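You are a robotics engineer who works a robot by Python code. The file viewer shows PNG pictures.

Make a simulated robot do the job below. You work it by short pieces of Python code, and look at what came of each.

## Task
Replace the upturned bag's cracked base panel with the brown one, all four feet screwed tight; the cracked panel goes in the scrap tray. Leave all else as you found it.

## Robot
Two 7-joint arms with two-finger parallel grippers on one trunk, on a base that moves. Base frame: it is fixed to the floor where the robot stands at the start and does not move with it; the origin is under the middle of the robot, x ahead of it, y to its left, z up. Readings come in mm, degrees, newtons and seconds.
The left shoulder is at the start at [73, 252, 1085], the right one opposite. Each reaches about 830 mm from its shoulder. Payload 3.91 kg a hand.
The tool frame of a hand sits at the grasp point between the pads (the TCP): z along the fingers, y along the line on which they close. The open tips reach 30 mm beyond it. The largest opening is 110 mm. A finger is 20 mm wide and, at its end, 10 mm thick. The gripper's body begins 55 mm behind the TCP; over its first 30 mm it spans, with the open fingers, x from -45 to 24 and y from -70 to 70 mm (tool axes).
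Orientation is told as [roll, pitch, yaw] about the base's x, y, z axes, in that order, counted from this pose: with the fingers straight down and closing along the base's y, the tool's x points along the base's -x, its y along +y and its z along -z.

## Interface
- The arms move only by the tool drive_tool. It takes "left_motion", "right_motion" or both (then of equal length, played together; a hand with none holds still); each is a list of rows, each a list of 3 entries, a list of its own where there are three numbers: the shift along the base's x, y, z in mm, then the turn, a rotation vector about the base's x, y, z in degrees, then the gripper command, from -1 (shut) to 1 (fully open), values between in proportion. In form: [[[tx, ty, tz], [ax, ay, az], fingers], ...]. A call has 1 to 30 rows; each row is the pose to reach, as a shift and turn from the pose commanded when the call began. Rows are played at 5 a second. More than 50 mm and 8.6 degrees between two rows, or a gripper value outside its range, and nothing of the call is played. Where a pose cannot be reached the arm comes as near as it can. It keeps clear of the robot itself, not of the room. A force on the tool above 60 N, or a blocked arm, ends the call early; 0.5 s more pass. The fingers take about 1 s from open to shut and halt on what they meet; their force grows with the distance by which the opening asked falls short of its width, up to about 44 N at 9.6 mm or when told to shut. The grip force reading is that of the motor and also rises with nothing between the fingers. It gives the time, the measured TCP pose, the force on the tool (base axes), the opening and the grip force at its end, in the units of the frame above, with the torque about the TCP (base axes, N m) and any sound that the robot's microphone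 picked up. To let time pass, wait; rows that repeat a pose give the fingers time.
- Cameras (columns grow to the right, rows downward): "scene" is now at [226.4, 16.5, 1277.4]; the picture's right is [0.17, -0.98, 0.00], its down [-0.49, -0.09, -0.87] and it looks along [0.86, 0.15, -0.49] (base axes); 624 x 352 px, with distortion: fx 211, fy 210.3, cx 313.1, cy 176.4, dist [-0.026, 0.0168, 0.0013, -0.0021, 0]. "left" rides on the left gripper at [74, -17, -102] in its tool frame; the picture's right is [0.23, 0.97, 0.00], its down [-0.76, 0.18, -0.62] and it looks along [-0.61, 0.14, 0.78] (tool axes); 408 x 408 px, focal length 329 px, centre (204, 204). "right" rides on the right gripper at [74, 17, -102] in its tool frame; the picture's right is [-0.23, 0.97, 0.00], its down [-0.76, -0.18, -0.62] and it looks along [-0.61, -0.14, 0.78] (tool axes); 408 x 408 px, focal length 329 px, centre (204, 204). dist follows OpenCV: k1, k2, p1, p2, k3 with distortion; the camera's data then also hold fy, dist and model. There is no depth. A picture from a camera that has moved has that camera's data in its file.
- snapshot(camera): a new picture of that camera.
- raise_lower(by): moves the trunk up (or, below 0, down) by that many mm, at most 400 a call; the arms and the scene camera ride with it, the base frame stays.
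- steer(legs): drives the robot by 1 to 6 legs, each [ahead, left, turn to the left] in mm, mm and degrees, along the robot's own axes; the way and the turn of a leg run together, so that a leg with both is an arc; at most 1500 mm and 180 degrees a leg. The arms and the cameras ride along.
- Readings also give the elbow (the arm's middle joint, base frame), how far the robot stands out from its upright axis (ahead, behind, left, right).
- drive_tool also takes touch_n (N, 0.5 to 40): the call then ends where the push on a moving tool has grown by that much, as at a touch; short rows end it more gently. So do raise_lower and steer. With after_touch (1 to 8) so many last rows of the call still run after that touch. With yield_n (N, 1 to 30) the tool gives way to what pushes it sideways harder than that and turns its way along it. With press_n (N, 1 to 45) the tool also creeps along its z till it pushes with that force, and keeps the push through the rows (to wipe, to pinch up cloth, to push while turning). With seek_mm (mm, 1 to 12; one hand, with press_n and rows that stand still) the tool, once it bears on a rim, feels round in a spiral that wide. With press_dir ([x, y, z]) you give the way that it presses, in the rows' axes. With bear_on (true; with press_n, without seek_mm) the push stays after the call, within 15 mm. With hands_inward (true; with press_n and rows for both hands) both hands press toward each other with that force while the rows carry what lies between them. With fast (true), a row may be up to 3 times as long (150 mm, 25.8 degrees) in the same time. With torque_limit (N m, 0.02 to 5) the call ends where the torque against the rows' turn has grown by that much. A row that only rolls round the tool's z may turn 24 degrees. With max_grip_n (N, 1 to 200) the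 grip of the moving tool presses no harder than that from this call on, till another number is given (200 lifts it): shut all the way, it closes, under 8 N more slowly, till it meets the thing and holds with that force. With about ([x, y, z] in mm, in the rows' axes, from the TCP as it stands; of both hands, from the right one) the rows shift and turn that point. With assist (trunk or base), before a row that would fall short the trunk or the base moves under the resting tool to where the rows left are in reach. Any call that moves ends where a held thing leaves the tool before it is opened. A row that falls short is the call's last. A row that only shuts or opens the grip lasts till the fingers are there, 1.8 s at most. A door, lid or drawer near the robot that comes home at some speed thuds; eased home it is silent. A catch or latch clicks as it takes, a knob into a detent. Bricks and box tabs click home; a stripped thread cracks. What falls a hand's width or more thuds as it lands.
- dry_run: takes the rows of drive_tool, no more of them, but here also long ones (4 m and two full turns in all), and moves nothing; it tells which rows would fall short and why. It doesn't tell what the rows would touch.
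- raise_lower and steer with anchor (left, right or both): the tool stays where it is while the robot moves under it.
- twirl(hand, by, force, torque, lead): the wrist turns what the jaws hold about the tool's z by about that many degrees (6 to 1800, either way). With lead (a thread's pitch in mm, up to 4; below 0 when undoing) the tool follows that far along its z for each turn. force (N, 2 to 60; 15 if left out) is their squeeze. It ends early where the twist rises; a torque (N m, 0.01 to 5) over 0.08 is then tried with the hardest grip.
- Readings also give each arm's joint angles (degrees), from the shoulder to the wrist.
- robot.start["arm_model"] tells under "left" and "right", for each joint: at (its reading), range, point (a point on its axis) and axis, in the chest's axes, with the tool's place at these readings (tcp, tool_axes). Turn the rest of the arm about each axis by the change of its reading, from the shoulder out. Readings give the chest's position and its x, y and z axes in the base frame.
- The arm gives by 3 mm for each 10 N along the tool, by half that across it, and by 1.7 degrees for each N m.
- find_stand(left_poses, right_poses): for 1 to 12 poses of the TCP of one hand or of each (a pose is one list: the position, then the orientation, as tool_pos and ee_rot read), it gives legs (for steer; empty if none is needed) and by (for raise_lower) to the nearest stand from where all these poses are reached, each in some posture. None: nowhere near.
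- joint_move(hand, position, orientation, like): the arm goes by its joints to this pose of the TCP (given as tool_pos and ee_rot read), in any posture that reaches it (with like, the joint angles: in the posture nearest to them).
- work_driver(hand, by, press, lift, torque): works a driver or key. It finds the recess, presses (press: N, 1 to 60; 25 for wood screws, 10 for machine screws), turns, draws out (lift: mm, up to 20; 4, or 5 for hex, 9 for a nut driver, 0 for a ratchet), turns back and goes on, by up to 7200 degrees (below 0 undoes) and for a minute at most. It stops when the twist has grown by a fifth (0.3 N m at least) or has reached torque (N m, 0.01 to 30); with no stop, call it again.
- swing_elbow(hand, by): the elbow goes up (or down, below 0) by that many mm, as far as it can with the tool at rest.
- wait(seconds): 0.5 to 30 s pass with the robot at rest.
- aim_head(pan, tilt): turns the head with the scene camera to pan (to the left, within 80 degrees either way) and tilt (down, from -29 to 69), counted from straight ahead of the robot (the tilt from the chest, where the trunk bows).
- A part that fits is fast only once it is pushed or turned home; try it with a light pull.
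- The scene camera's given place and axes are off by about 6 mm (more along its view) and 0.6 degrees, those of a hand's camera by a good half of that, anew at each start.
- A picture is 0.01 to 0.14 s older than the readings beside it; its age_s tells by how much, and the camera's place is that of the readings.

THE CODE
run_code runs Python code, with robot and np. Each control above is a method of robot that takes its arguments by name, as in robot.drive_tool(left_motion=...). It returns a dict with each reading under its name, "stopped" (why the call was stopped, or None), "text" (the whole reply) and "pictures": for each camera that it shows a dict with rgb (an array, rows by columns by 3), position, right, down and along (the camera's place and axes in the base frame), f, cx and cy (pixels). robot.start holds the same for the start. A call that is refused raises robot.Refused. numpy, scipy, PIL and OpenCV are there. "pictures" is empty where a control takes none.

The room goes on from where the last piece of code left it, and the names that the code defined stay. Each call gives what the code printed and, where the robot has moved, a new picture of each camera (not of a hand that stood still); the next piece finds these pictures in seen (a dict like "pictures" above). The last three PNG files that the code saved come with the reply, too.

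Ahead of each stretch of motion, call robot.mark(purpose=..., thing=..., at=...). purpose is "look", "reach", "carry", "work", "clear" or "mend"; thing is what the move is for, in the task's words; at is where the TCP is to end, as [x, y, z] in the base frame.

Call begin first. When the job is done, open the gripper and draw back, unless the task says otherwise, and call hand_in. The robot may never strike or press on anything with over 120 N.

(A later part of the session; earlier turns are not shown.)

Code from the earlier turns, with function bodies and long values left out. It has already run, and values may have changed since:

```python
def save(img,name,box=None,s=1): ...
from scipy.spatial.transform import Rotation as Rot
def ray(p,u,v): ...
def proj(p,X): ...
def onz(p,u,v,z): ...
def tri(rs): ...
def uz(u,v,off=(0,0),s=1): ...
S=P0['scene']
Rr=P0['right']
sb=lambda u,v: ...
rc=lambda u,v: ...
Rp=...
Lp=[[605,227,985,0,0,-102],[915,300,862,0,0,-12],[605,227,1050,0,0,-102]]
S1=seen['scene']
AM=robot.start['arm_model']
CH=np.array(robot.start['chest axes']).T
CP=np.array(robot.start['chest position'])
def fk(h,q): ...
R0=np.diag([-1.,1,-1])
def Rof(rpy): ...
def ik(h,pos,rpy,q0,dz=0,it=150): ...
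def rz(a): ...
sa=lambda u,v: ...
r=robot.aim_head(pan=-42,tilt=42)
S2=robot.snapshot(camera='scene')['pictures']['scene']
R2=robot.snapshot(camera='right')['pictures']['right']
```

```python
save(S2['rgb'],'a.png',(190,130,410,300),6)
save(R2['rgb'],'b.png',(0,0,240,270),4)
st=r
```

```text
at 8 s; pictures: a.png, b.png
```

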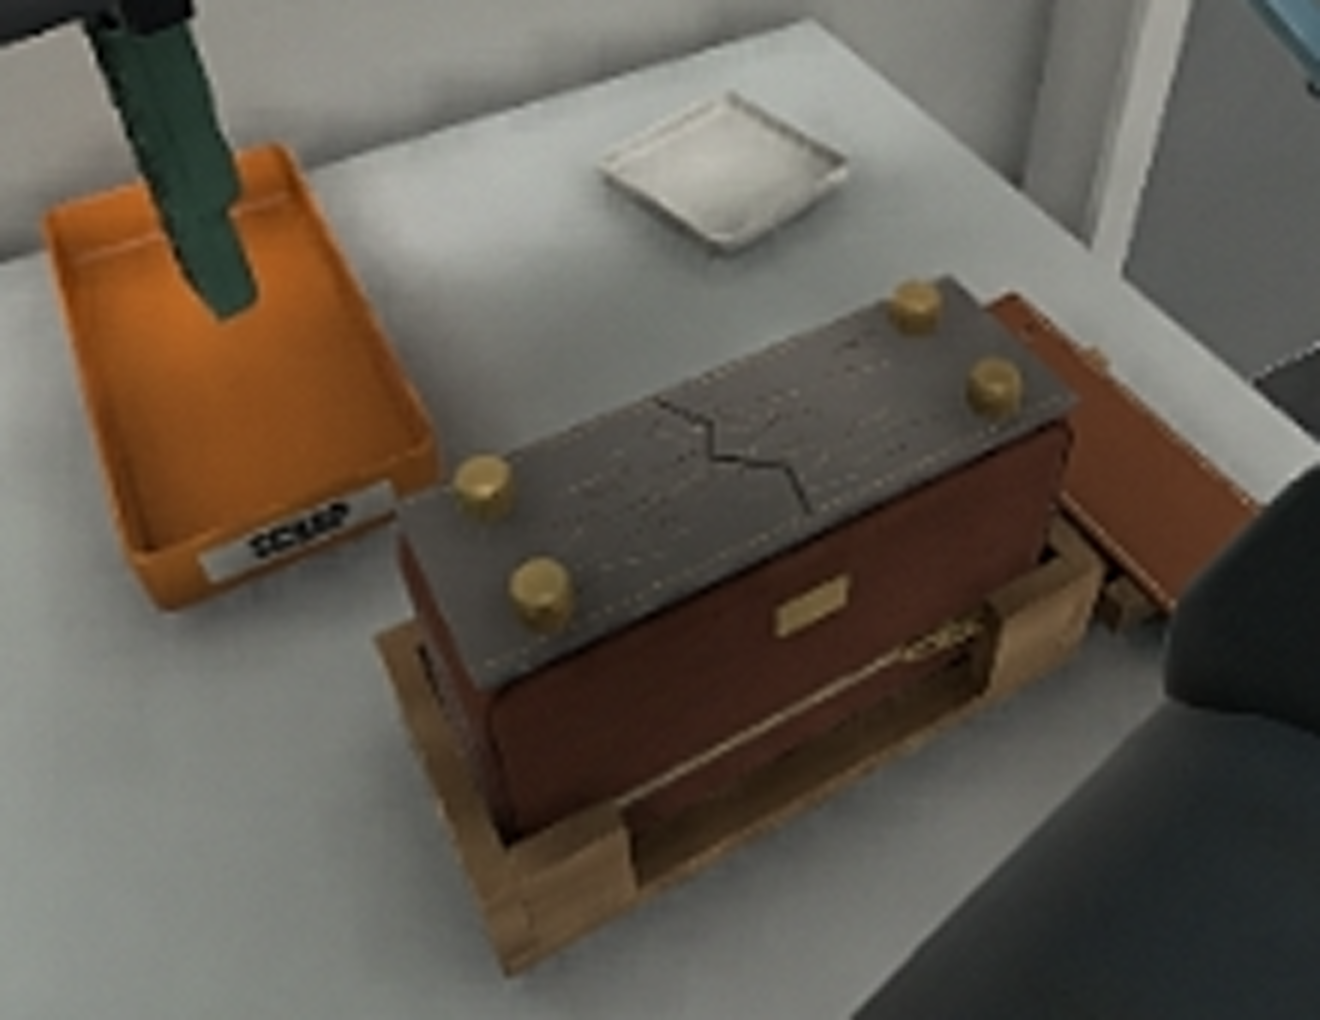

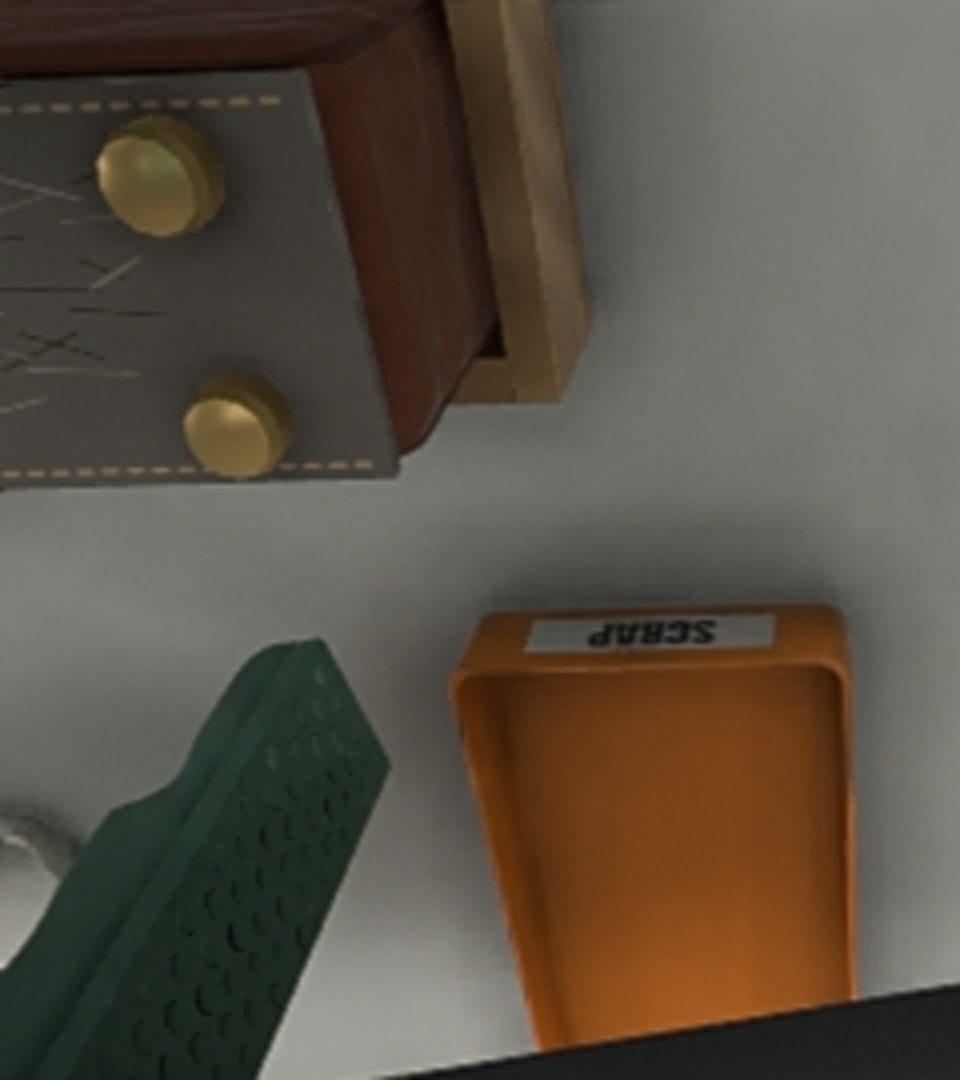

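```python
s2=lambda u,v:uz(u,v,(190,130),6)
r2=lambda u,v:uz(u,v,(0,0),4)
pts={'fNL':[(197,303),(183,337),(540,582),(146,186)],'fFL':[(266,249),(250,268),(483,477),(228,436)],'fNR':[(523,396),(587,388),(996,376),None],'fFR':[(579,331),(637,316),(917,299),None],
'cNL':[(135,331),(122,374),(476,689),(305,71)],'cFL':[(252,240),(236,256),(396,503),(398,477)],'cNR':[(567,460),(645,448),(1078,403),None],'cFR':[(651,353),(719,329),(951,275),None],
'trayFL':[(510,93),(515,78),(46,213),None],'trayFR':[(660,118),(700,95),(282,143),None],'trayNL':[None,None,(133,557),(845,668)],'trayNR':[None,None,(437,445),(452,680)],
'dNL':[(815,340),(908,322),(722,243),None],'dNR':[(1000,350),(1103,322),(848,163),None],'dFR':[(1000,280),(1093,222),(732,94),None],'dFL':[(830,245),(915,222),(601,163),None],
'tabFR':[(1164,296),(1278,204),(808,17),None],'crBL':[(148,580),(250,655),(511,975),None],'crBR':[(607,757),(755,737),(1085,650),None]}
T={}
for n,a in pts.items():
    rs=[ray(p,*f(*x)) for p,f,x in zip([S,S1,S2,R2],[sb,sa,s2,r2],a) if x]
    T[n],e=tri(rs);print(n,T[n],e, '| scene only',tri(rs[:3])[0] if a[0] else '')
```

```text
fNL [610.53 315.32 959.27] [4.62, 3.57, 2.28, 4.34] | scene only [610.54 313.83 960.56]
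fFL [653.21 306.37 959.17] [5.07, 3.51, 2.32, 4.85] | scene only [652.81 304.69 960.95]
fNR [576.27 159.35 962.2 ] [3.47, 3.22, 0.38] | scene only [576.27 159.35 962.2 ]
fFR [618.9  150.06 961.55] [3.82, 3.31, 0.72] | scene only [618.9  150.06 961.55]
cNL [603.19 343.29 946.6 ] [4.39, 3.83, 1.59, 5.66] | scene only [603.83 341.54 947.64]
cFL [673.92 326.98 947.74] [5.53, 5.11, 2.48, 7.22] | scene only [673.74 324.6  950.05]
cNR [557.28 138.22 950.72] [3.12, 2.31, 1.25] | scene only [557.28 138.22 950.72]
cFR [625.5  122.47 950.74] [2.42, 2.4, 0.3] | scene only [625.5  122.47 950.74]
trayFL [1043.29  335.38  845.25] [3.87, 3.43, 0.49] | scene only [1043.29  335.38  845.25]
trayFR [1020.11  214.19  845.43] [4.44, 2.95, 1.87] | scene only [1020.11  214.19  845.43]
trayNL [795.95 393.42 847.63] [5.13, 5.13] | scene only 
trayNR [784.96 264.81 824.88] [3.16, 3.16] | scene only 
dNL [809.05  73.86 825.23] [1.8, 1.99, 1.7] | scene only [809.05  73.86 825.23]
dNR [819.3  -31.76 820.72] [4.01, 2.22, 2.54] | scene only [819.3  -31.76 820.72]
dFR [917.15 -31.32 814.85] [6.36, 4.21, 2.21] | scene only [917.15 -31.32 814.85]
dFL [911.45  76.42 822.97] [2.77, 2.22, 2.01] | scene only [911.45  76.42 822.97]
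tabFR [ 962.37 -145.85  797.08] [17.3, 7.57, 9.86] | scene only [ 962.37 -145.85  797.08]
crBL [588.55 360.92 809.48] [4.34, 3.75, 1.44] | scene only [588.55 360.92 809.48]
crBR [534.84 123.73 814.36] [2.71, 2.58, 2.0] | scene only [534.84 123.73 814.36]
at 8 s; pictures: none, as the robot has not moved
```

```python
from scipy.interpolate import PchipInterpolator
G=lambda w: float(np.clip(w/55-1,-1,1))
cur={'g':1.0}
LOG=[]
def upd(r):
    global st
    st=r;return r
def pos(): return np.array(st['right_tool_pos'],float)
def rot(): return Rot.from_euler('xyz',st['right_ee_rot'],degrees=True)
def brief(r):
    print('t',r['time_s'],'stop',r['stopped'],'pos',r['right_tool_pos'],'rot',r['right_ee_rot'],'F',r['right_wrist_force'],'T',r['right_torque'],'w',r['right_grip_width'],'gf',r['right_grasp_force'],'q',r['right_joint angles'])
    for l in r['text'].split('\n'):
        if not l.startswith(('time_s','left_','right_tool','right_ee','right_wrist','right_torque','right_gr','right_joint','right_elbow','trunk','robot x','stands','chest','head')): print('  >',l)
def plan(wps,yaw=None,g=None,v=170,w=38,rad=40,tr=(0,1),gr=(0,0.7),nmin=2,rp=(0,0)):
    P=[pos()]+[np.array(x,float) for x in wps]
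    D=[P[0]]
    for i in range(1,len(P)-1):
        a,b,c=P[i-1],P[i],P[i+1]
        la,lc=np.linalg.norm(a-b),np.linalg.norm(c-b)
        A=b+(a-b)/la*min(rad,la*.5);C=b+(c-b)/lc*min(rad,lc*.5)
        D+=[(1-t)**2*A+2*t*(1-t)*b+t*t*C for t in np.linspace(0,1,12)]
    D=np.array(D+[P[-1]]);s=np.r_[0,np.cumsum(np.linalg.norm(np.diff(D,axis=0),axis=1)+1e-9)]
    rv=np.zeros(3) if yaw is None else (Rot.from_euler('xyz',[rp[0],rp[1],yaw],degrees=True)*rot().inv()).as_rotvec(degrees=True)
    g0=cur['g'];g1=g0 if g is None else g
    n=int(max(nmin,np.ceil(s[-1]/v*5*1.25),np.ceil(np.linalg.norm(rv)/(tr[1]-tr[0])/w*5*1.25)));n=min(n,30)
    def prof(t,a=.2):
        k=1/(1-a)
        return k*t*t/(2*a) if t<a else (1-k*(1-t)**2/(2*a) if t>1-a else k*(t-a/2))
    rows=[]
    for k in range(1,n+1):
        f=prof(k/n)
        p=np.array([np.interp(f*s[-1],s,D[:,j]) for j in range(3)])-P[0]
        fr=np.clip((f-tr[0])/(tr[1]-tr[0]),0,1);fg=np.clip((f-gr[0])/(gr[1]-gr[0]),0,1)
        rows.append([p.tolist(),(rv*fr).tolist(),float(g0+(g1-g0)*fg)])
    return rows
def play(rows,**k):
    r=upd(robot.drive_tool(right_motion=rows,**k));cur['g']=rows[-1][2];brief(r);return r
def go(wps,yaw=None,g=None,opts={},**k): return play(plan(wps,yaw,g,**k),**opts)
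def snap(c='right',n=1):
    ps=[robot.snapshot(camera=c)['pictures'][c] for i in range(n)]
    p=dict(ps[-1]);p['rgb']=np.mean([q['rgb'] for q in ps],0).round().astype(np.uint8)
    p['tp']=pos();p['tr']=list(st['right_ee_rot']);p['w']=st['right_grip_width'];return p
rows=plan([[607,311,1045]],yaw=-102,g=G(32))
print(len(rows),robot.dry_run(right_motion=rows)['text'])
robot.mark(purpose="reach",thing="near left foot",at=[607,311,983])
play(rows)
R3=snap(n=4);S3=snap('scene',4)
save(R3['rgb'],'a.png',(0,0,408,280),3.5)
```

```text
17 every row is in reach
t 11.2 stop None pos [607.2, 310.4, 1044.1] rot [0.2, -0.2, -101.9] F [-0.2, 0.8, -1.4] T [0.01, -0.03, -0.04] w 31.4 gf 0.1 q [151.2, 42.4, -95.3, 123.7, -63.0, 90.8, 2.2]
  > right joints allow a turn about the tool's z of: [170.0, -180.0]
at 11 s; pictures: scene, right, a.png
```

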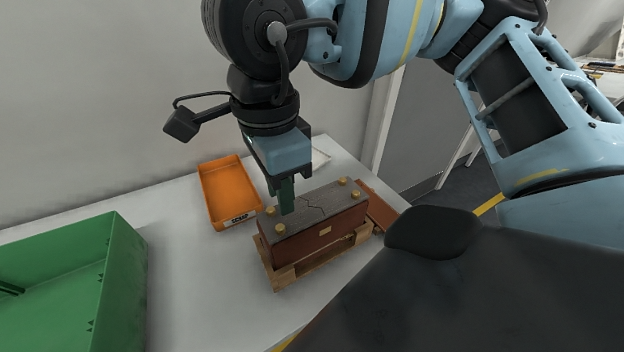

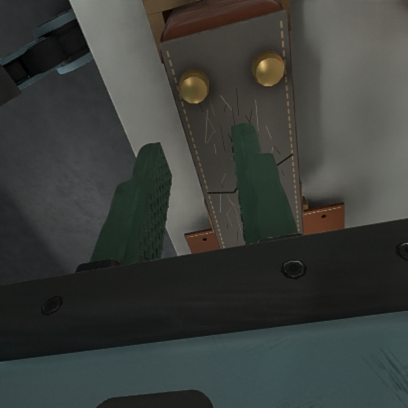

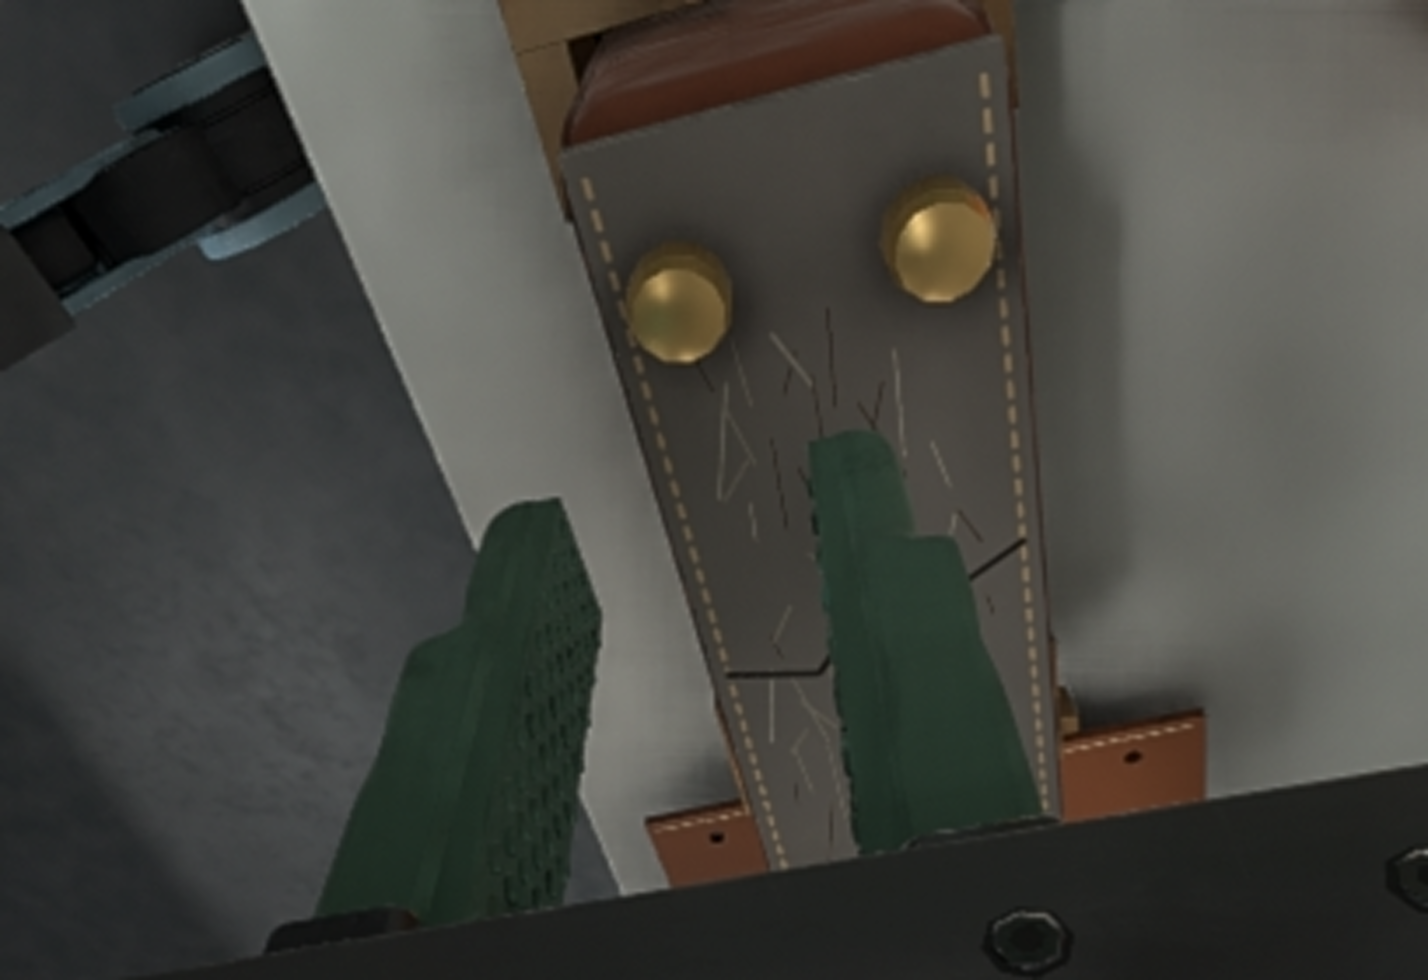

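```python
from scipy.optimize import least_squares
r3=lambda u,v:uz(u,v,(0,0),3.5)
Rr['tp']=np.array(robot.start['right_tool_pos']);Rr['tr']=robot.start['right_ee_rot']
R2['tp']=np.array([654.3,423.4,1092.5]);R2['tr']=[0,.1,-.1]
for p in (Rr,R2,R3):
    Rt=Rof(p['tr']);print(Rt.T@(p['position']-p['tp']),(Rt.T@np.array([p['right'],p['down'],p['along']]).T).T.round(4).tolist())
save(R3['rgb'],'a.png',(120,100,290,200),8)
save(R3['rgb'],'b.png',(150,0,300,115),8)
save(R2['rgb'],'c.png',(0,0,120,130),8)
```

```text
[  74.81   16.57 -104.07] [[-0.2268, 0.9739, -0.0004], [-0.7603, -0.1773, -0.6248], [-0.6087, -0.1414, 0.7807]]
[  73.81   16.17 -101.67] [[-0.2261, 0.9741, -0.0002], [-0.7609, -0.1767, -0.6243], [-0.6082, -0.141, 0.7811]]
[  72.64   15.53 -102.1 ] [[-0.2278, 0.9737, 0.0018], [-0.7614, -0.177, -0.6236], [-0.6069, -0.1435, 0.7817]]
at 11 s; pictures: a.png, b.png, c.png
```

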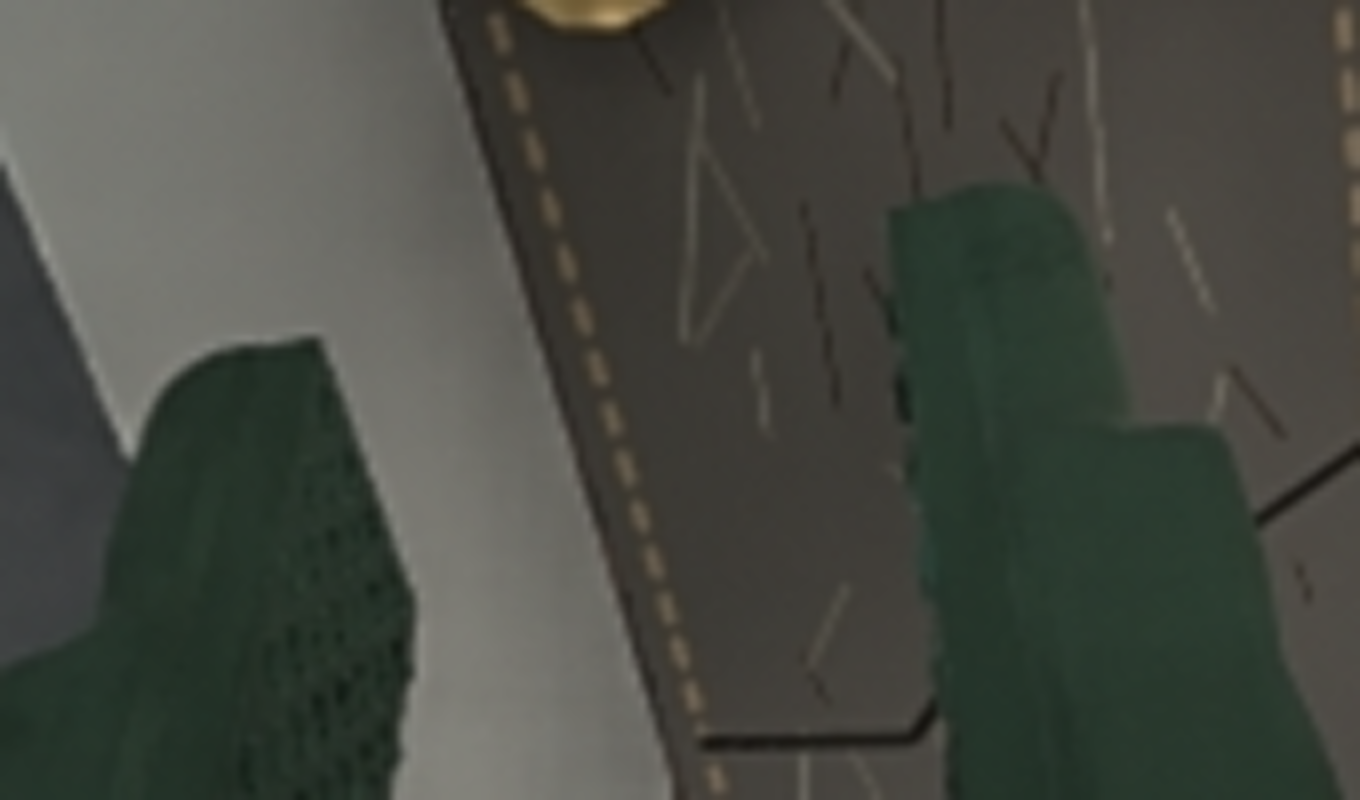

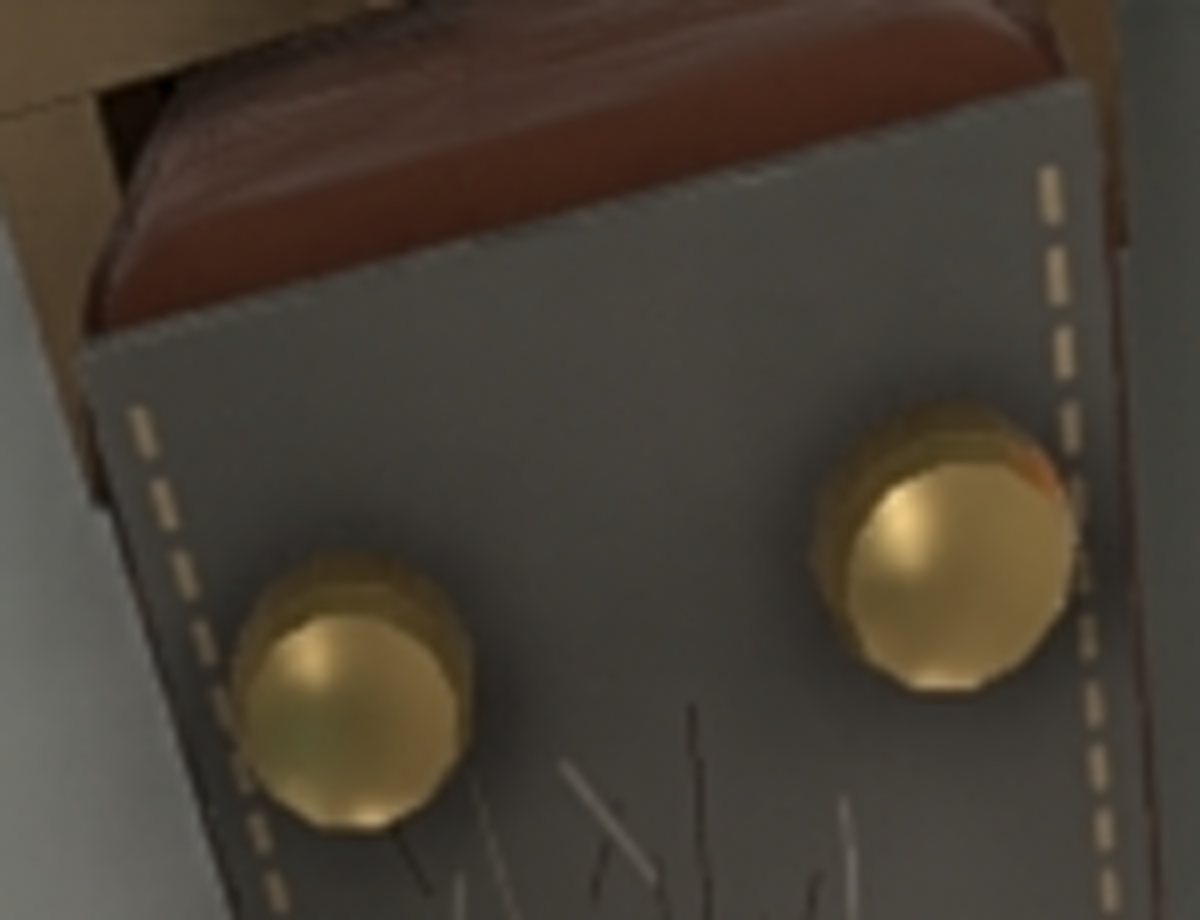

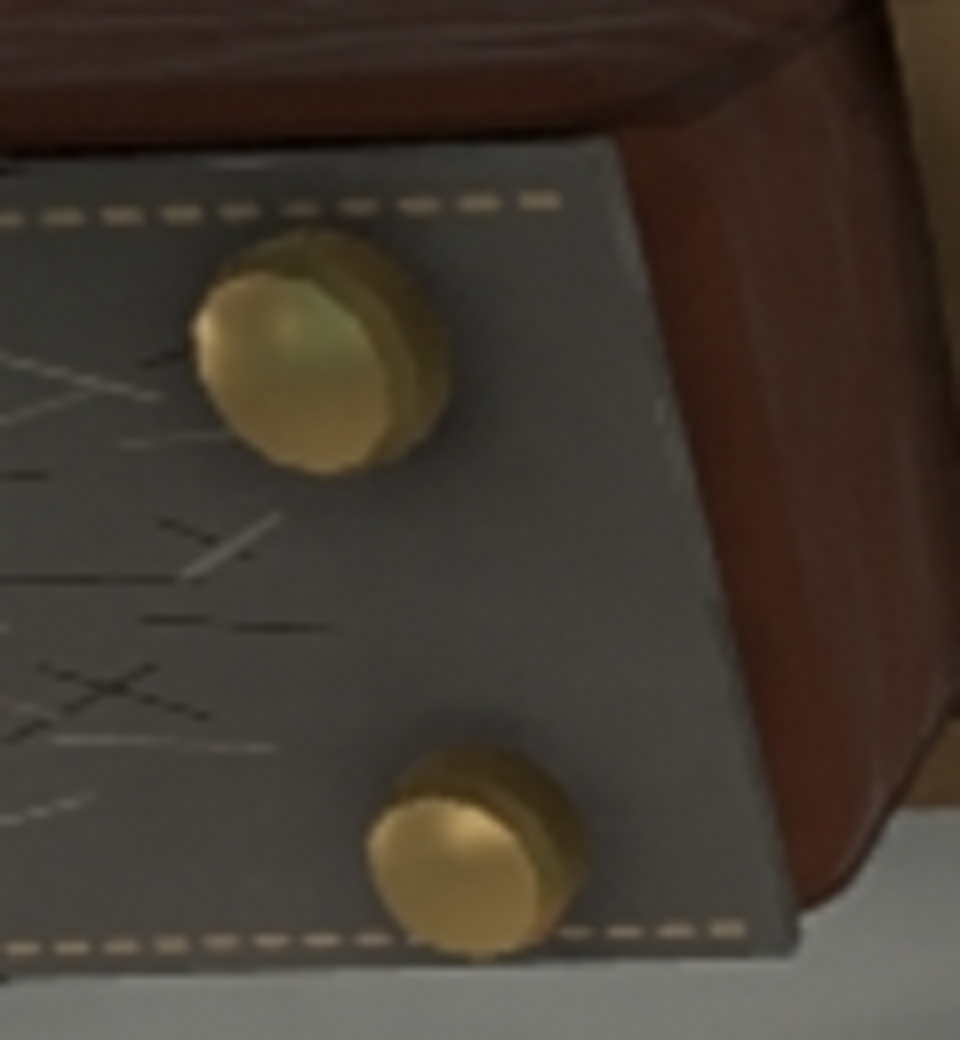

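```python
CN=np.array([[-0.2269,0.9739,0],[-0.7609,-0.1772,-0.6242],[-0.6079,-0.1416,0.7813]]).T
CN=Rot.from_matrix(CN).as_matrix();TN=np.array([74,17,-102.])
def camR(p): return Rot.from_matrix(np.array([p['right'],p['down'],p['along']]).T).as_matrix()
def toolfromcam(p):
    Rt=camR(p)@CN.T;return p['position']-Rt@TN,Rt
V={'S':S,'S1':S1,'S2':S2,'R0':Rr,'R2':R2,'R3':R3}
OB=[]
for n in ['fNL','fFL','fNR','fFR','cNL','cFL','cNR','cFR','crBL','crBR','trayFL']:
    for vn,f,x in zip(['S','S1','S2'],[sb,sa,s2],pts[n]): OB.append((vn,n,f(*x),.7))
z3=lambda u,v:uz(u,v,(150,0),8);z2=lambda u,v:uz(u,v,(0,0),8);z3a=lambda u,v:uz(u,v,(120,100),8)
for n,a,b in [('fNL',(293,372),(350,720)),('fFL',(453,877),(962,577)),('cNL',(608,147),(78,360)),('cFL',(793,955),(1093,95)),('sN',(540,201),(142,432)),('sF',(728,928),(1050,196)),('sN3',(419,206),(186,580)),('sF3',(610,932),(1064,352))]:
    OB+=[('R2',n,z2(*a),.4),('R3',n,z3(*b),.4)]
OB+=[('R2','k1',z2(282,514),.4),('R3','k1',z3(561,761),.4),('R2','k2',z2(276,749),.5),('R3','k2',z3(843,797),.5)]
for n,a,a1,b,c in [('pNL',(625,860),(782,815),(883,131),(646,822)),('pNR',(805,928),(955,838),(712,142),None),('pFR',(943,515),(1055,484),(679,523),None),('pFL',(808,480),(907,468),(803,519),(1206,713)),('hNL',(683,806),(831,768),(840,196),(716,838)),('hNR',(794,848),(936,783),(739,202),None),('hFL',(812,519),(924,501),(785,485),(1133,757)),('hFR',None,(1014,514),(707,489),None)]:
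    for vn,f,x in zip(['S','S1','R0','R3'],[sb,sa,rc,r3],(a,a1,b,c)):
        if x: OB.append((vn,n,f(*x),.6))
OB.append(('R0','crBR',rc(910,224),.7))
FO=[((1,-55),rc(201,401)),((-1,-55),rc(244,478)),((1,55),rc(807,267)),((-1,55),rc(808,368)),((1,-15.8),z3a(320,337)),((-1,-15.8),z3a(416,600)),((1,15.8),z3a(889,208))]
def pj(p,c):
    x,y=c[...,0]/c[...,2],c[...,1]/c[...,2]
    if 'dist' in p:
        k1,k2,p1,p2,k3=p['dist'];r2_=x*x+y*y;m=1+k1*r2_+k2*r2_**2
        x,y=x*m+2*p1*x*y+p2*(r2_+2*x*x),y*m+p1*(r2_+2*y*y)+2*p2*x*y
    return np.stack([p['f']*x+p['cx']-.5,p.get('fy',p['f'])*y+p['cy']-.5],-1)
rv=lambda a:Rot.from_rotvec(a,degrees=True).as_matrix()
SAMEZ=[['cNL','cFL','cNR','cFR','sN','sF','sN3','sF3','k1','k2'],['fNL','fFL','fNR','fFR'],['pNL','pNR','pFR','pFL','hNL','hNR','hFL','hFR']]
REL=[]
def BA(show=True):
    global X,CAL,VP
    names=sorted({o[1] for o in OB});vs=list(V)
    x0=[np.zeros(15),np.zeros(6*len(vs))]
    for n in names: x0.append(tri([ray(V[o[0]],*o[2]) for o in OB if o[1]==n])[0])
    base={}
    for vn,p in V.items():
        if vn[0]=='R':
            t,Rt=toolfromcam(p);base[vn]=((t+p['tp'])/2,Rot.from_matrix([Rt,Rof(p['tr'])]).mean().as_matrix())
        else: base[vn]=(p['position'],camR(p))
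    def unpack(x):
        Cc=CN@rv(x[3:6]);Tc=TN+x[0:3];cams={};tools={}
        for i,vn in enumerate(vs):
            d=x[15+6*i:21+6*i];t,Rm=base[vn];t=t+d[:3];Rm=rv(d[3:])@Rm;tools[vn]=(t,Rm)
            cams[vn]=(t+Rm@Tc,Rm@Cc) if vn[0]=='R' else (t+Rm@x[6:9],Rm@rv(x[9:12]))
        return Cc,Tc,cams,tools,dict(zip(names,x[15+6*len(vs):].reshape(-1,3)))
    def res(x):
        Cc,Tc,cams,tools,X=unpack(x)
        o=[(pj(V[vn],(X[n]-cams[vn][0])@cams[vn][1])-uv)/s for vn,n,uv,s in OB]
        o+=[(pj(Rr,(np.array([sx*(9+x[12]),y+np.sign(y)*x[14],30+x[13]])-Tc)@Cc)-uv)/.5 for (sx,y),uv in FO]
        o+=[x[0:3]/2.5,x[3:6]/.35,x[6:9]/5,x[9:12]/.6,x[12:15]/[2,.7,.4],(x[15:15+6*len(vs)].reshape(-1,6)/[.7,.7,.7,.1,.1,.1]).ravel()]
        for g in SAMEZ:
            z=np.array([X[n][2] for n in g if n in X]);o.append((z-z.mean())/.3)
        for a,b,d,s in REL: o.append((tools[b][0]-tools[a][0]-d)/s)
        return np.concatenate(o)
    so=least_squares(res,np.concatenate(x0),loss='soft_l1',f_scale=2)
    Cc,Tc,cams,tools,X=unpack(so.x);CAL=dict(C=Cc,T=Tc,x=so.x[:15]);VP=(cams,tools)
    sd=np.sqrt(np.diag(np.linalg.inv(so.jac.T@so.jac)))
    print('rms',np.sqrt(np.mean(so.fun**2)),'cal',so.x[:15],'\nsd',sd[:15])
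    f=so.fun[:2*len(OB)].reshape(-1,2);print('outliers',[(o[0],o[1],e.round(1)) for o,e in zip(OB,f) if np.abs(e).max()>2.5]);print('fing',so.fun[2*len(OB):2*len(OB)+2*len(FO)])
    if show:
        for i,n in enumerate(names): print(n,X[n],sd[15+6*len(vs):].reshape(-1,3)[i])
    for vn in vs:
        if vn[0]=='R': print(vn,tools[vn][0],V[vn]['tp'],toolfromcam(V[vn])[0])
BA()
```

```text
rms 0.6419849430714053 cal [-0.55  2.75 -2.02  0.28 -0.32  0.19  1.98  5.72 -5.98 -0.   -0.62 -0.2   0.48  0.14  0.51] 
sd [0.63 0.44 0.85 0.2  0.15 0.12 1.89 2.3  1.85 0.25 0.2  0.16 0.15 0.68 0.17]
outliers [('R2', 'sF3', array([ 3.7, -0.3]))]
fing [ 0.01 -1.61  0.07  0.23 -0.32 -0.36  0.15 -2.79  0.08  0.44  0.45  2.87 -0.19  1.64]
cFL [668.58 332.79 944.46] [0.64 0.73 1.62]
cFR [623.78 125.87 944.54] [1.58 1.3  1.61]
cNL [598.21 348.05 944.26] [0.61 0.67 1.59]
cNR [554.27 141.38 944.54] [1.37 1.23 1.61]
crBL [583.31 368.08 802.33] [1.81 1.52 2.98]
crBR [532.47 126.2  804.54] [1.39 1.16 2.57]
fFL [649.9  310.42 956.02] [0.59 0.8  1.56]
fFR [616.38 153.79 956.04] [1.5  1.27 1.57]
fNL [606.39 319.79 956.06] [0.57 0.75 1.54]
fNR [573.5  162.91 956.07] [1.37 1.22 1.57]
hFL [662.02  59.2  821.98] [1.   1.01 1.92]
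hFR [654.72  16.19 821.91] [1.41 1.14 1.92]
hNL [504.39  88.15 822.02] [0.88 0.96 1.9 ]
hNR [496.77  44.54 821.91] [0.93 0.96 1.92]
k1 [617.99 306.4  944.59] [0.57 0.82 1.61]
k2 [637.03 294.2  944.59] [0.6  0.9  1.62]
pFL [690.01  68.35 821.86] [1.03 1.03 1.92]
pFR [675.91  -2.23 821.91] [1.44 1.13 1.92]
pNL [481.43 105.88 821.78] [0.87 0.98 1.9 ]
pNR [468.71  35.34 821.92] [0.9  0.97 1.92]
sF [664.18 328.13 944.52] [0.63 0.74 1.62]
sF3 [662.03 317.78 944.59] [0.62 0.81 1.62]
sN [600.28 341.57 944.6 ] [0.6  0.67 1.61]
sN3 [598.2  331.16 944.58] [0.6  0.71 1.61]
trayFL [1046.88  346.31  837.73] [6.14 2.48 4.54]
R0 [ 429.38  -45.97 1091.75] [ 429.3  -45.9 1090.5] [ 428.59  -46.3  1092.64]
R2 [ 653.63  422.77 1091.97] [ 654.3  423.4 1092.5] [ 654.53  422.64 1092.19]
R3 [ 606.41  310.32 1044.3 ] [ 607.2  310.4 1044.1] [ 605.28  309.55 1044.14]
at 11 s; pictures: none, as the robot has not moved
```

```python
OB=[o for o in OB if o[1]!='sF3']
cur['p']=VP[1]['R3'][0].copy();cur['R']=Rot.from_matrix(VP[1]['R3'][1]);print(cur['R']*Rot.from_matrix(R0))
cur['R']=Rot.from_matrix(VP[1]['R3'][1]@R0);print(cur['R'].as_euler('xyz',degrees=True))
def mpos(): return np.array(st['right_tool_pos'],float)
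def mrot(): return Rot.from_euler('xyz',st['right_ee_rot'],degrees=True)
def pos(): return cur['p'].copy()
def rot(): return cur['R']
def snap(c='right',n=4):
    ps=[robot.snapshot(camera=c)['pictures'][c] for i in range(n)]
    p=dict(ps[-1]);p['rgb']=np.mean([q['rgb'] for q in ps],0).round().astype(np.uint8)
    p['tp']=mpos();p['tr']=list(st['right_ee_rot']);p['w']=st['right_grip_width'];p['cmd']=pos();p['cmdR']=rot().as_matrix()@R0;return p
def resync():
    p=snap(n=1);t,Rt=toolfromcam(p)
    cur['p']=(t+mpos())/2;cur['R']=Rot.from_matrix([Rt@R0,mrot().as_matrix()]).mean()
    print('resync',cur['p'],cur['R'].as_euler('xyz',degrees=True))
def play(rows,**k):
    r=upd(robot.drive_tool(right_motion=rows,**k));cur['g']=rows[-1][2];brief(r)
    if r['stopped'] or 'press_n' in k or 'yield_n' in k: resync()
    else:
        cur['p']=cur['p']+rows[-1][0];cur['R']=Rot.from_rotvec(rows[-1][1],degrees=True)*cur['R'];print('cmd',cur['p'])
    return r
robot.mark(purpose="reach",thing="near left foot",at=[606.4,319.8,976])
go([[606.4,319.8,1005],[606.4,319.8,980]],yaw=-102,v=80)
R4=snap()
save(R4['rgb'],'a.png',(120,40,340,220),6)
```

```text
Rotation.from_matrix(array([[-0.21,  0.98, -0.  ],
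                            [-0.98, -0.21,  0.  ],
                            [ 0.  ,  0.  ,  1.  ]]))
[   0.13   -0.13 -101.98]
t 12.9 stop None pos [606.3, 318.6, 980.6] rot [0.1, 0.1, -102.0] F [0.6, 0.7, -0.5] T [-0.02, 0.02, 0.0] w 31.4 gf 0.1 q [145.2, 41.2, -100.2, 127.8, -71.8, 84.0, 5.9]
  > right joints allow a turn about the tool's z of: [170.0, -180.0]
cmd [606.4 319.8 980. ]
at 13 s; pictures: scene, right, a.png
```

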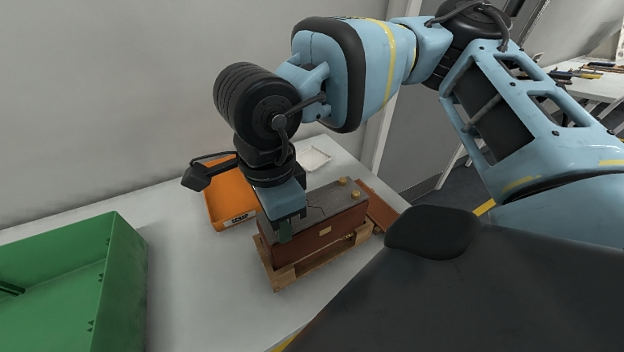

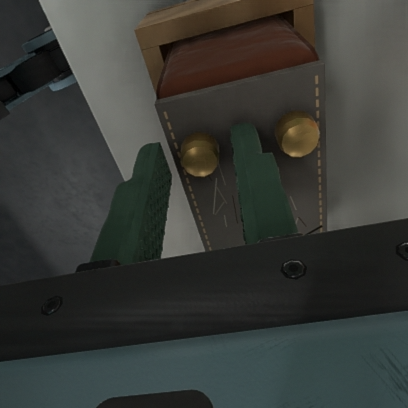

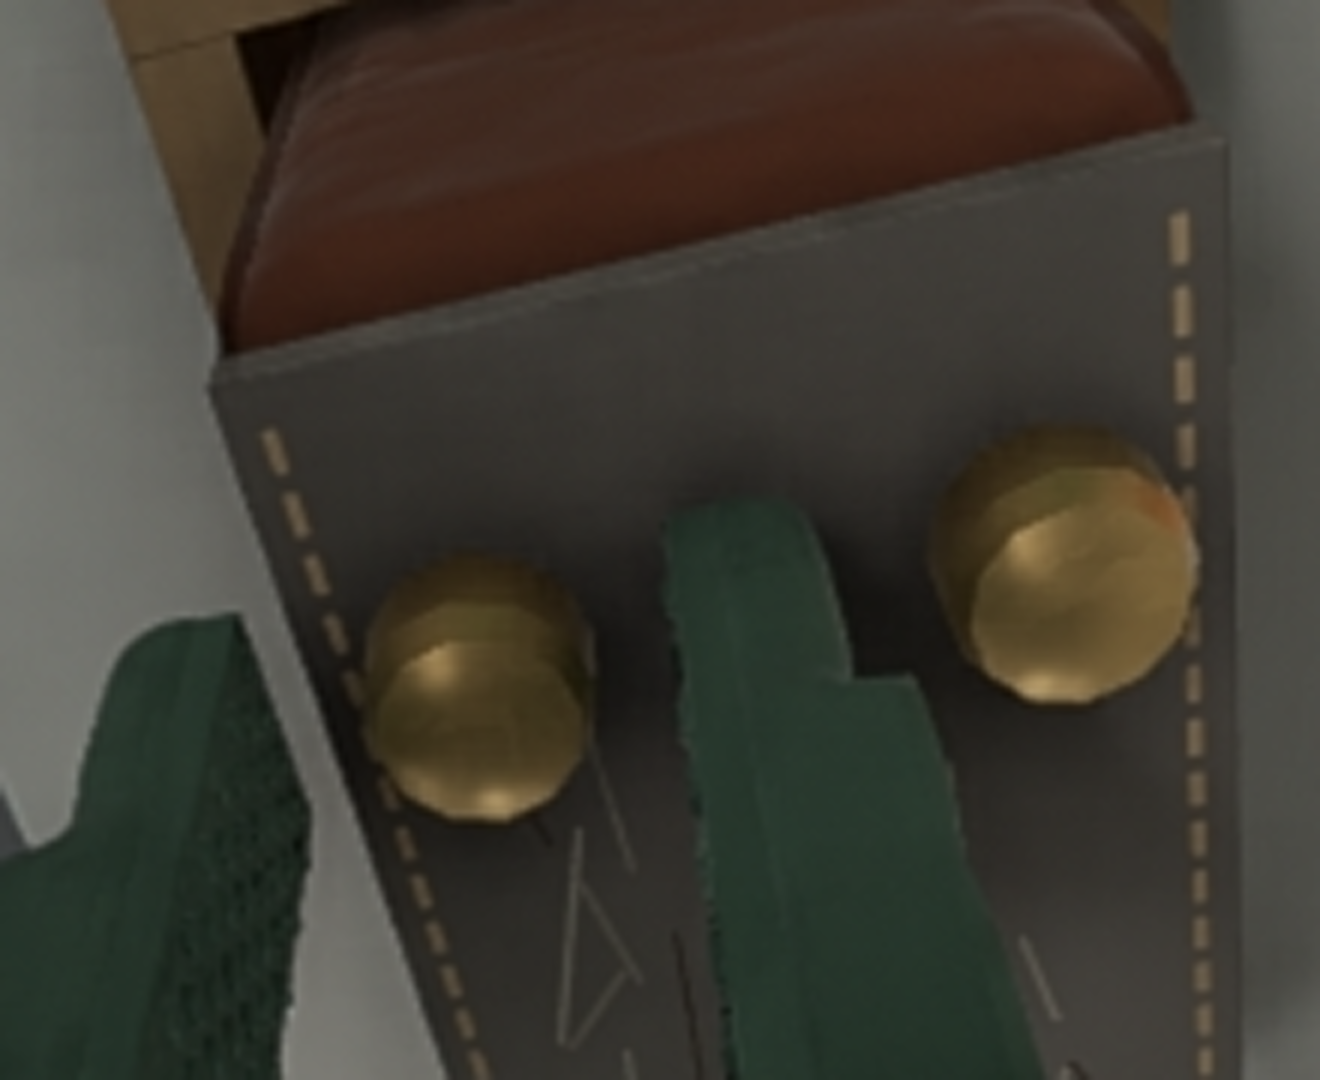

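```python
z4=lambda u,v:uz(u,v,(120,40),6)
V['R4']=R4
for n,a in [('fNL',(480,731)),('fFL',(1083,604)),('cNL',(211,390)),('cFL',(1226,146)),('sN',(275,452)),('sF',(1180,237)),('k1',(592,742))]: OB.append(('R4',n,z4(*a),.4 if n!='k1' else 1))
for n,a,b in [('k3',(634,872),(758,131)),('k4',(564,1043),(688,343))]: OB+=[('R4',n,z4(*a),.4),('R3',n,z3a(*b),.4)]
SAMEZ[0]+=['k3','k4']
REL.append(('R3','R4',np.array([606.4,319.8,980])-VP[1]['R3'][0],.3))
BA()
t,Rt=VP[1]['R4'];print('foot in tool',Rt.T@(X['fNL']-t),'panel',Rt.T@(X['k3']-t))
```

```text
rms 1.0506152397738284 cal [ 0.1   2.88 -1.9   0.06 -0.31  0.17  2.43  4.96 -6.35  0.05 -0.65 -0.26  0.54  0.16  0.57] 
sd [0.55 0.41 0.84 0.16 0.14 0.11 1.88 2.22 1.73 0.25 0.2  0.16 0.15 0.68 0.17]
outliers [('R2', 'cNL', array([-3.3,  1.9])), ('R4', 'k1', array([14.3, -1.4]))]
fing [ 0.08 -1.77  0.33  0.17 -0.3  -0.18  0.06 -2.41 -0.08  0.44  0.41  3.   -0.01  1.66]
cFL [668.06 332.66 946.07] [0.51 0.62 1.25]
cFR [623.79 125.72 946.13] [1.54 1.27 1.25]
cNL [598.17 347.47 945.88] [0.5  0.57 1.24]
cNR [554.31 141.13 946.13] [1.32 1.19 1.25]
crBL [583.19 367.52 803.92] [1.78 1.48 2.81]
crBR [532.7  125.82 806.06] [1.35 1.13 2.44]
fFL [649.63 310.32 957.26] [0.47 0.68 1.22]
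fFR [616.57 153.6  957.29] [1.46 1.23 1.24]
fNL [606.31 319.48 957.31] [0.47 0.64 1.21]
fNR [573.69 162.67 957.32] [1.33 1.19 1.24]
hFL [661.71  59.03 824.1 ] [0.94 0.96 1.6 ]
hFR [654.46  16.13 824.04] [1.37 1.09 1.61]
hNL [504.32  87.63 824.15] [0.82 0.9  1.59]
hNR [496.75  44.2  824.04] [0.88 0.92 1.61]
k1 [617.67 306.35 946.25] [0.48 0.69 1.26]
k2 [636.77 294.19 946.19] [0.51 0.75 1.26]
k3 [609.04 295.14 946.12] [0.48 0.73 1.25]
k4 [595.75 280.26 946.1 ] [0.51 0.79 1.25]
pFL [689.63  68.21 823.99] [0.96 0.98 1.6 ]
pFR [675.67  -2.23 824.04] [1.39 1.09 1.61]
pNL [481.4  105.25 823.91] [0.8  0.92 1.59]
pNR [468.78  35.01 824.05] [0.85 0.93 1.61]
sF [663.79 328.04 946.13] [0.5  0.63 1.26]
sN [600.16 341.3  946.23] [0.49 0.58 1.24]
sN3 [598.14 330.95 946.17] [0.5  0.62 1.25]
trayFL [1046.02  346.33  839.71] [6.11 2.44 4.38]
R0 [ 429.32  -45.87 1091.76] [ 429.3  -45.9 1090.5] [ 428.59  -46.3  1092.64]
R2 [ 653.36  422.06 1091.99] [ 654.3  423.4 1092.5] [ 654.53  422.64 1092.19]
R3 [ 606.26  310.   1044.51] [ 607.2  310.4 1044.1] [ 605.28  309.55 1044.14]
R4 [606.4  319.7  980.16] [606.3 318.6 980.6] [605.82 319.08 980.2 ]
foot in tool [-0.27 -0.08 22.85] panel [-23.53   7.66  34.02]
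at 13 s; pictures: none, as the robot has not moved
```

```python
OB=[o for o in OB if (o[0],o[1]) not in [('R4','k1'),('R2','cNL')]]
BA(False)
t,Rt=VP[1]['R4'];print('foot in tool',Rt.T@(X['fNL']-t),'panel',Rt.T@(X['k3']-t))
tg=pos()+X['fNL']-t;tg[2]=pos()[2]+X['k3'][2]-t[2]+31.5;print(tg)
go([tg],g=G(23))
robot.mark(purpose="work",thing="near left foot",at=tg.tolist())
r=upd(robot.twirl(hand='right',by=-1800,force=25,torque=0.6,lead=-1.0));brief(r)
resync()
R5=snap()
save(R5['rgb'],'a.png',(90,40,340,240),5)
```

```text
rms 0.5465195705081366 cal [ 0.16  2.95 -1.84  0.02 -0.33  0.17  2.5   4.87 -6.28  0.05 -0.66 -0.26  0.54  0.15  0.57] 
sd [0.54 0.41 0.84 0.16 0.14 0.11 1.88 2.21 1.74 0.25 0.2  0.16 0.15 0.68 0.17]
outliers []
fing [ 0.05 -1.79  0.34  0.14 -0.29 -0.17  0.07 -2.39 -0.12  0.44  0.39  2.99 -0.07  1.68]
R0 [ 429.29  -45.82 1091.75] [ 429.3  -45.9 1090.5] [ 428.59  -46.3  1092.64]
R2 [ 653.29  422.27 1092.17] [ 654.3  423.4 1092.5] [ 654.53  422.64 1092.19]
R3 [ 606.31  309.93 1044.41] [ 607.2  310.4 1044.1] [ 605.28  309.55 1044.14]
R4 [606.4  319.58 980.1 ] [606.3 318.6 980.6] [605.82 319.08 980.2 ]
foot in tool [-0.2  -0.07 22.79] panel [-23.43   7.68  33.87]
[606.34 319.65 977.6 ]
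t 13.6 stop None pos [606.4, 318.6, 978.1] rot [-0.1, 0.1, -101.9] F [-0.1, -0.1, -0.3] T [0.02, 0.0, -0.01] w 23.1 gf 0.2 q [145.0, 41.6, -100.2, 127.9, -71.9, 83.8, 5.7]
  > right joints allow a turn about the tool's z of: [170.0, -180.0]
cmd [606.34 319.65 977.6 ]
t 77.8 stop it has come off its thread and is still held pos [604.5, 320.8, 986.1] rot [0.0, 0.4, 58.6] F [0.6, 1.4, -0.3] T [-0.01, -0.01, -0.02] w 17.1 gf 25.6 q [113.3, 37.2, -63.5, 127.3, -81.0, 111.3, -148.2]
  > fingers rolled: -1600.0
  > strokes: 10
  > stopped: it has come off its thread and is still held
resync [605.3  319.86 987.3 ] [-0.03  0.4  58.59]
at 78 s; pictures: scene, right, a.png
```

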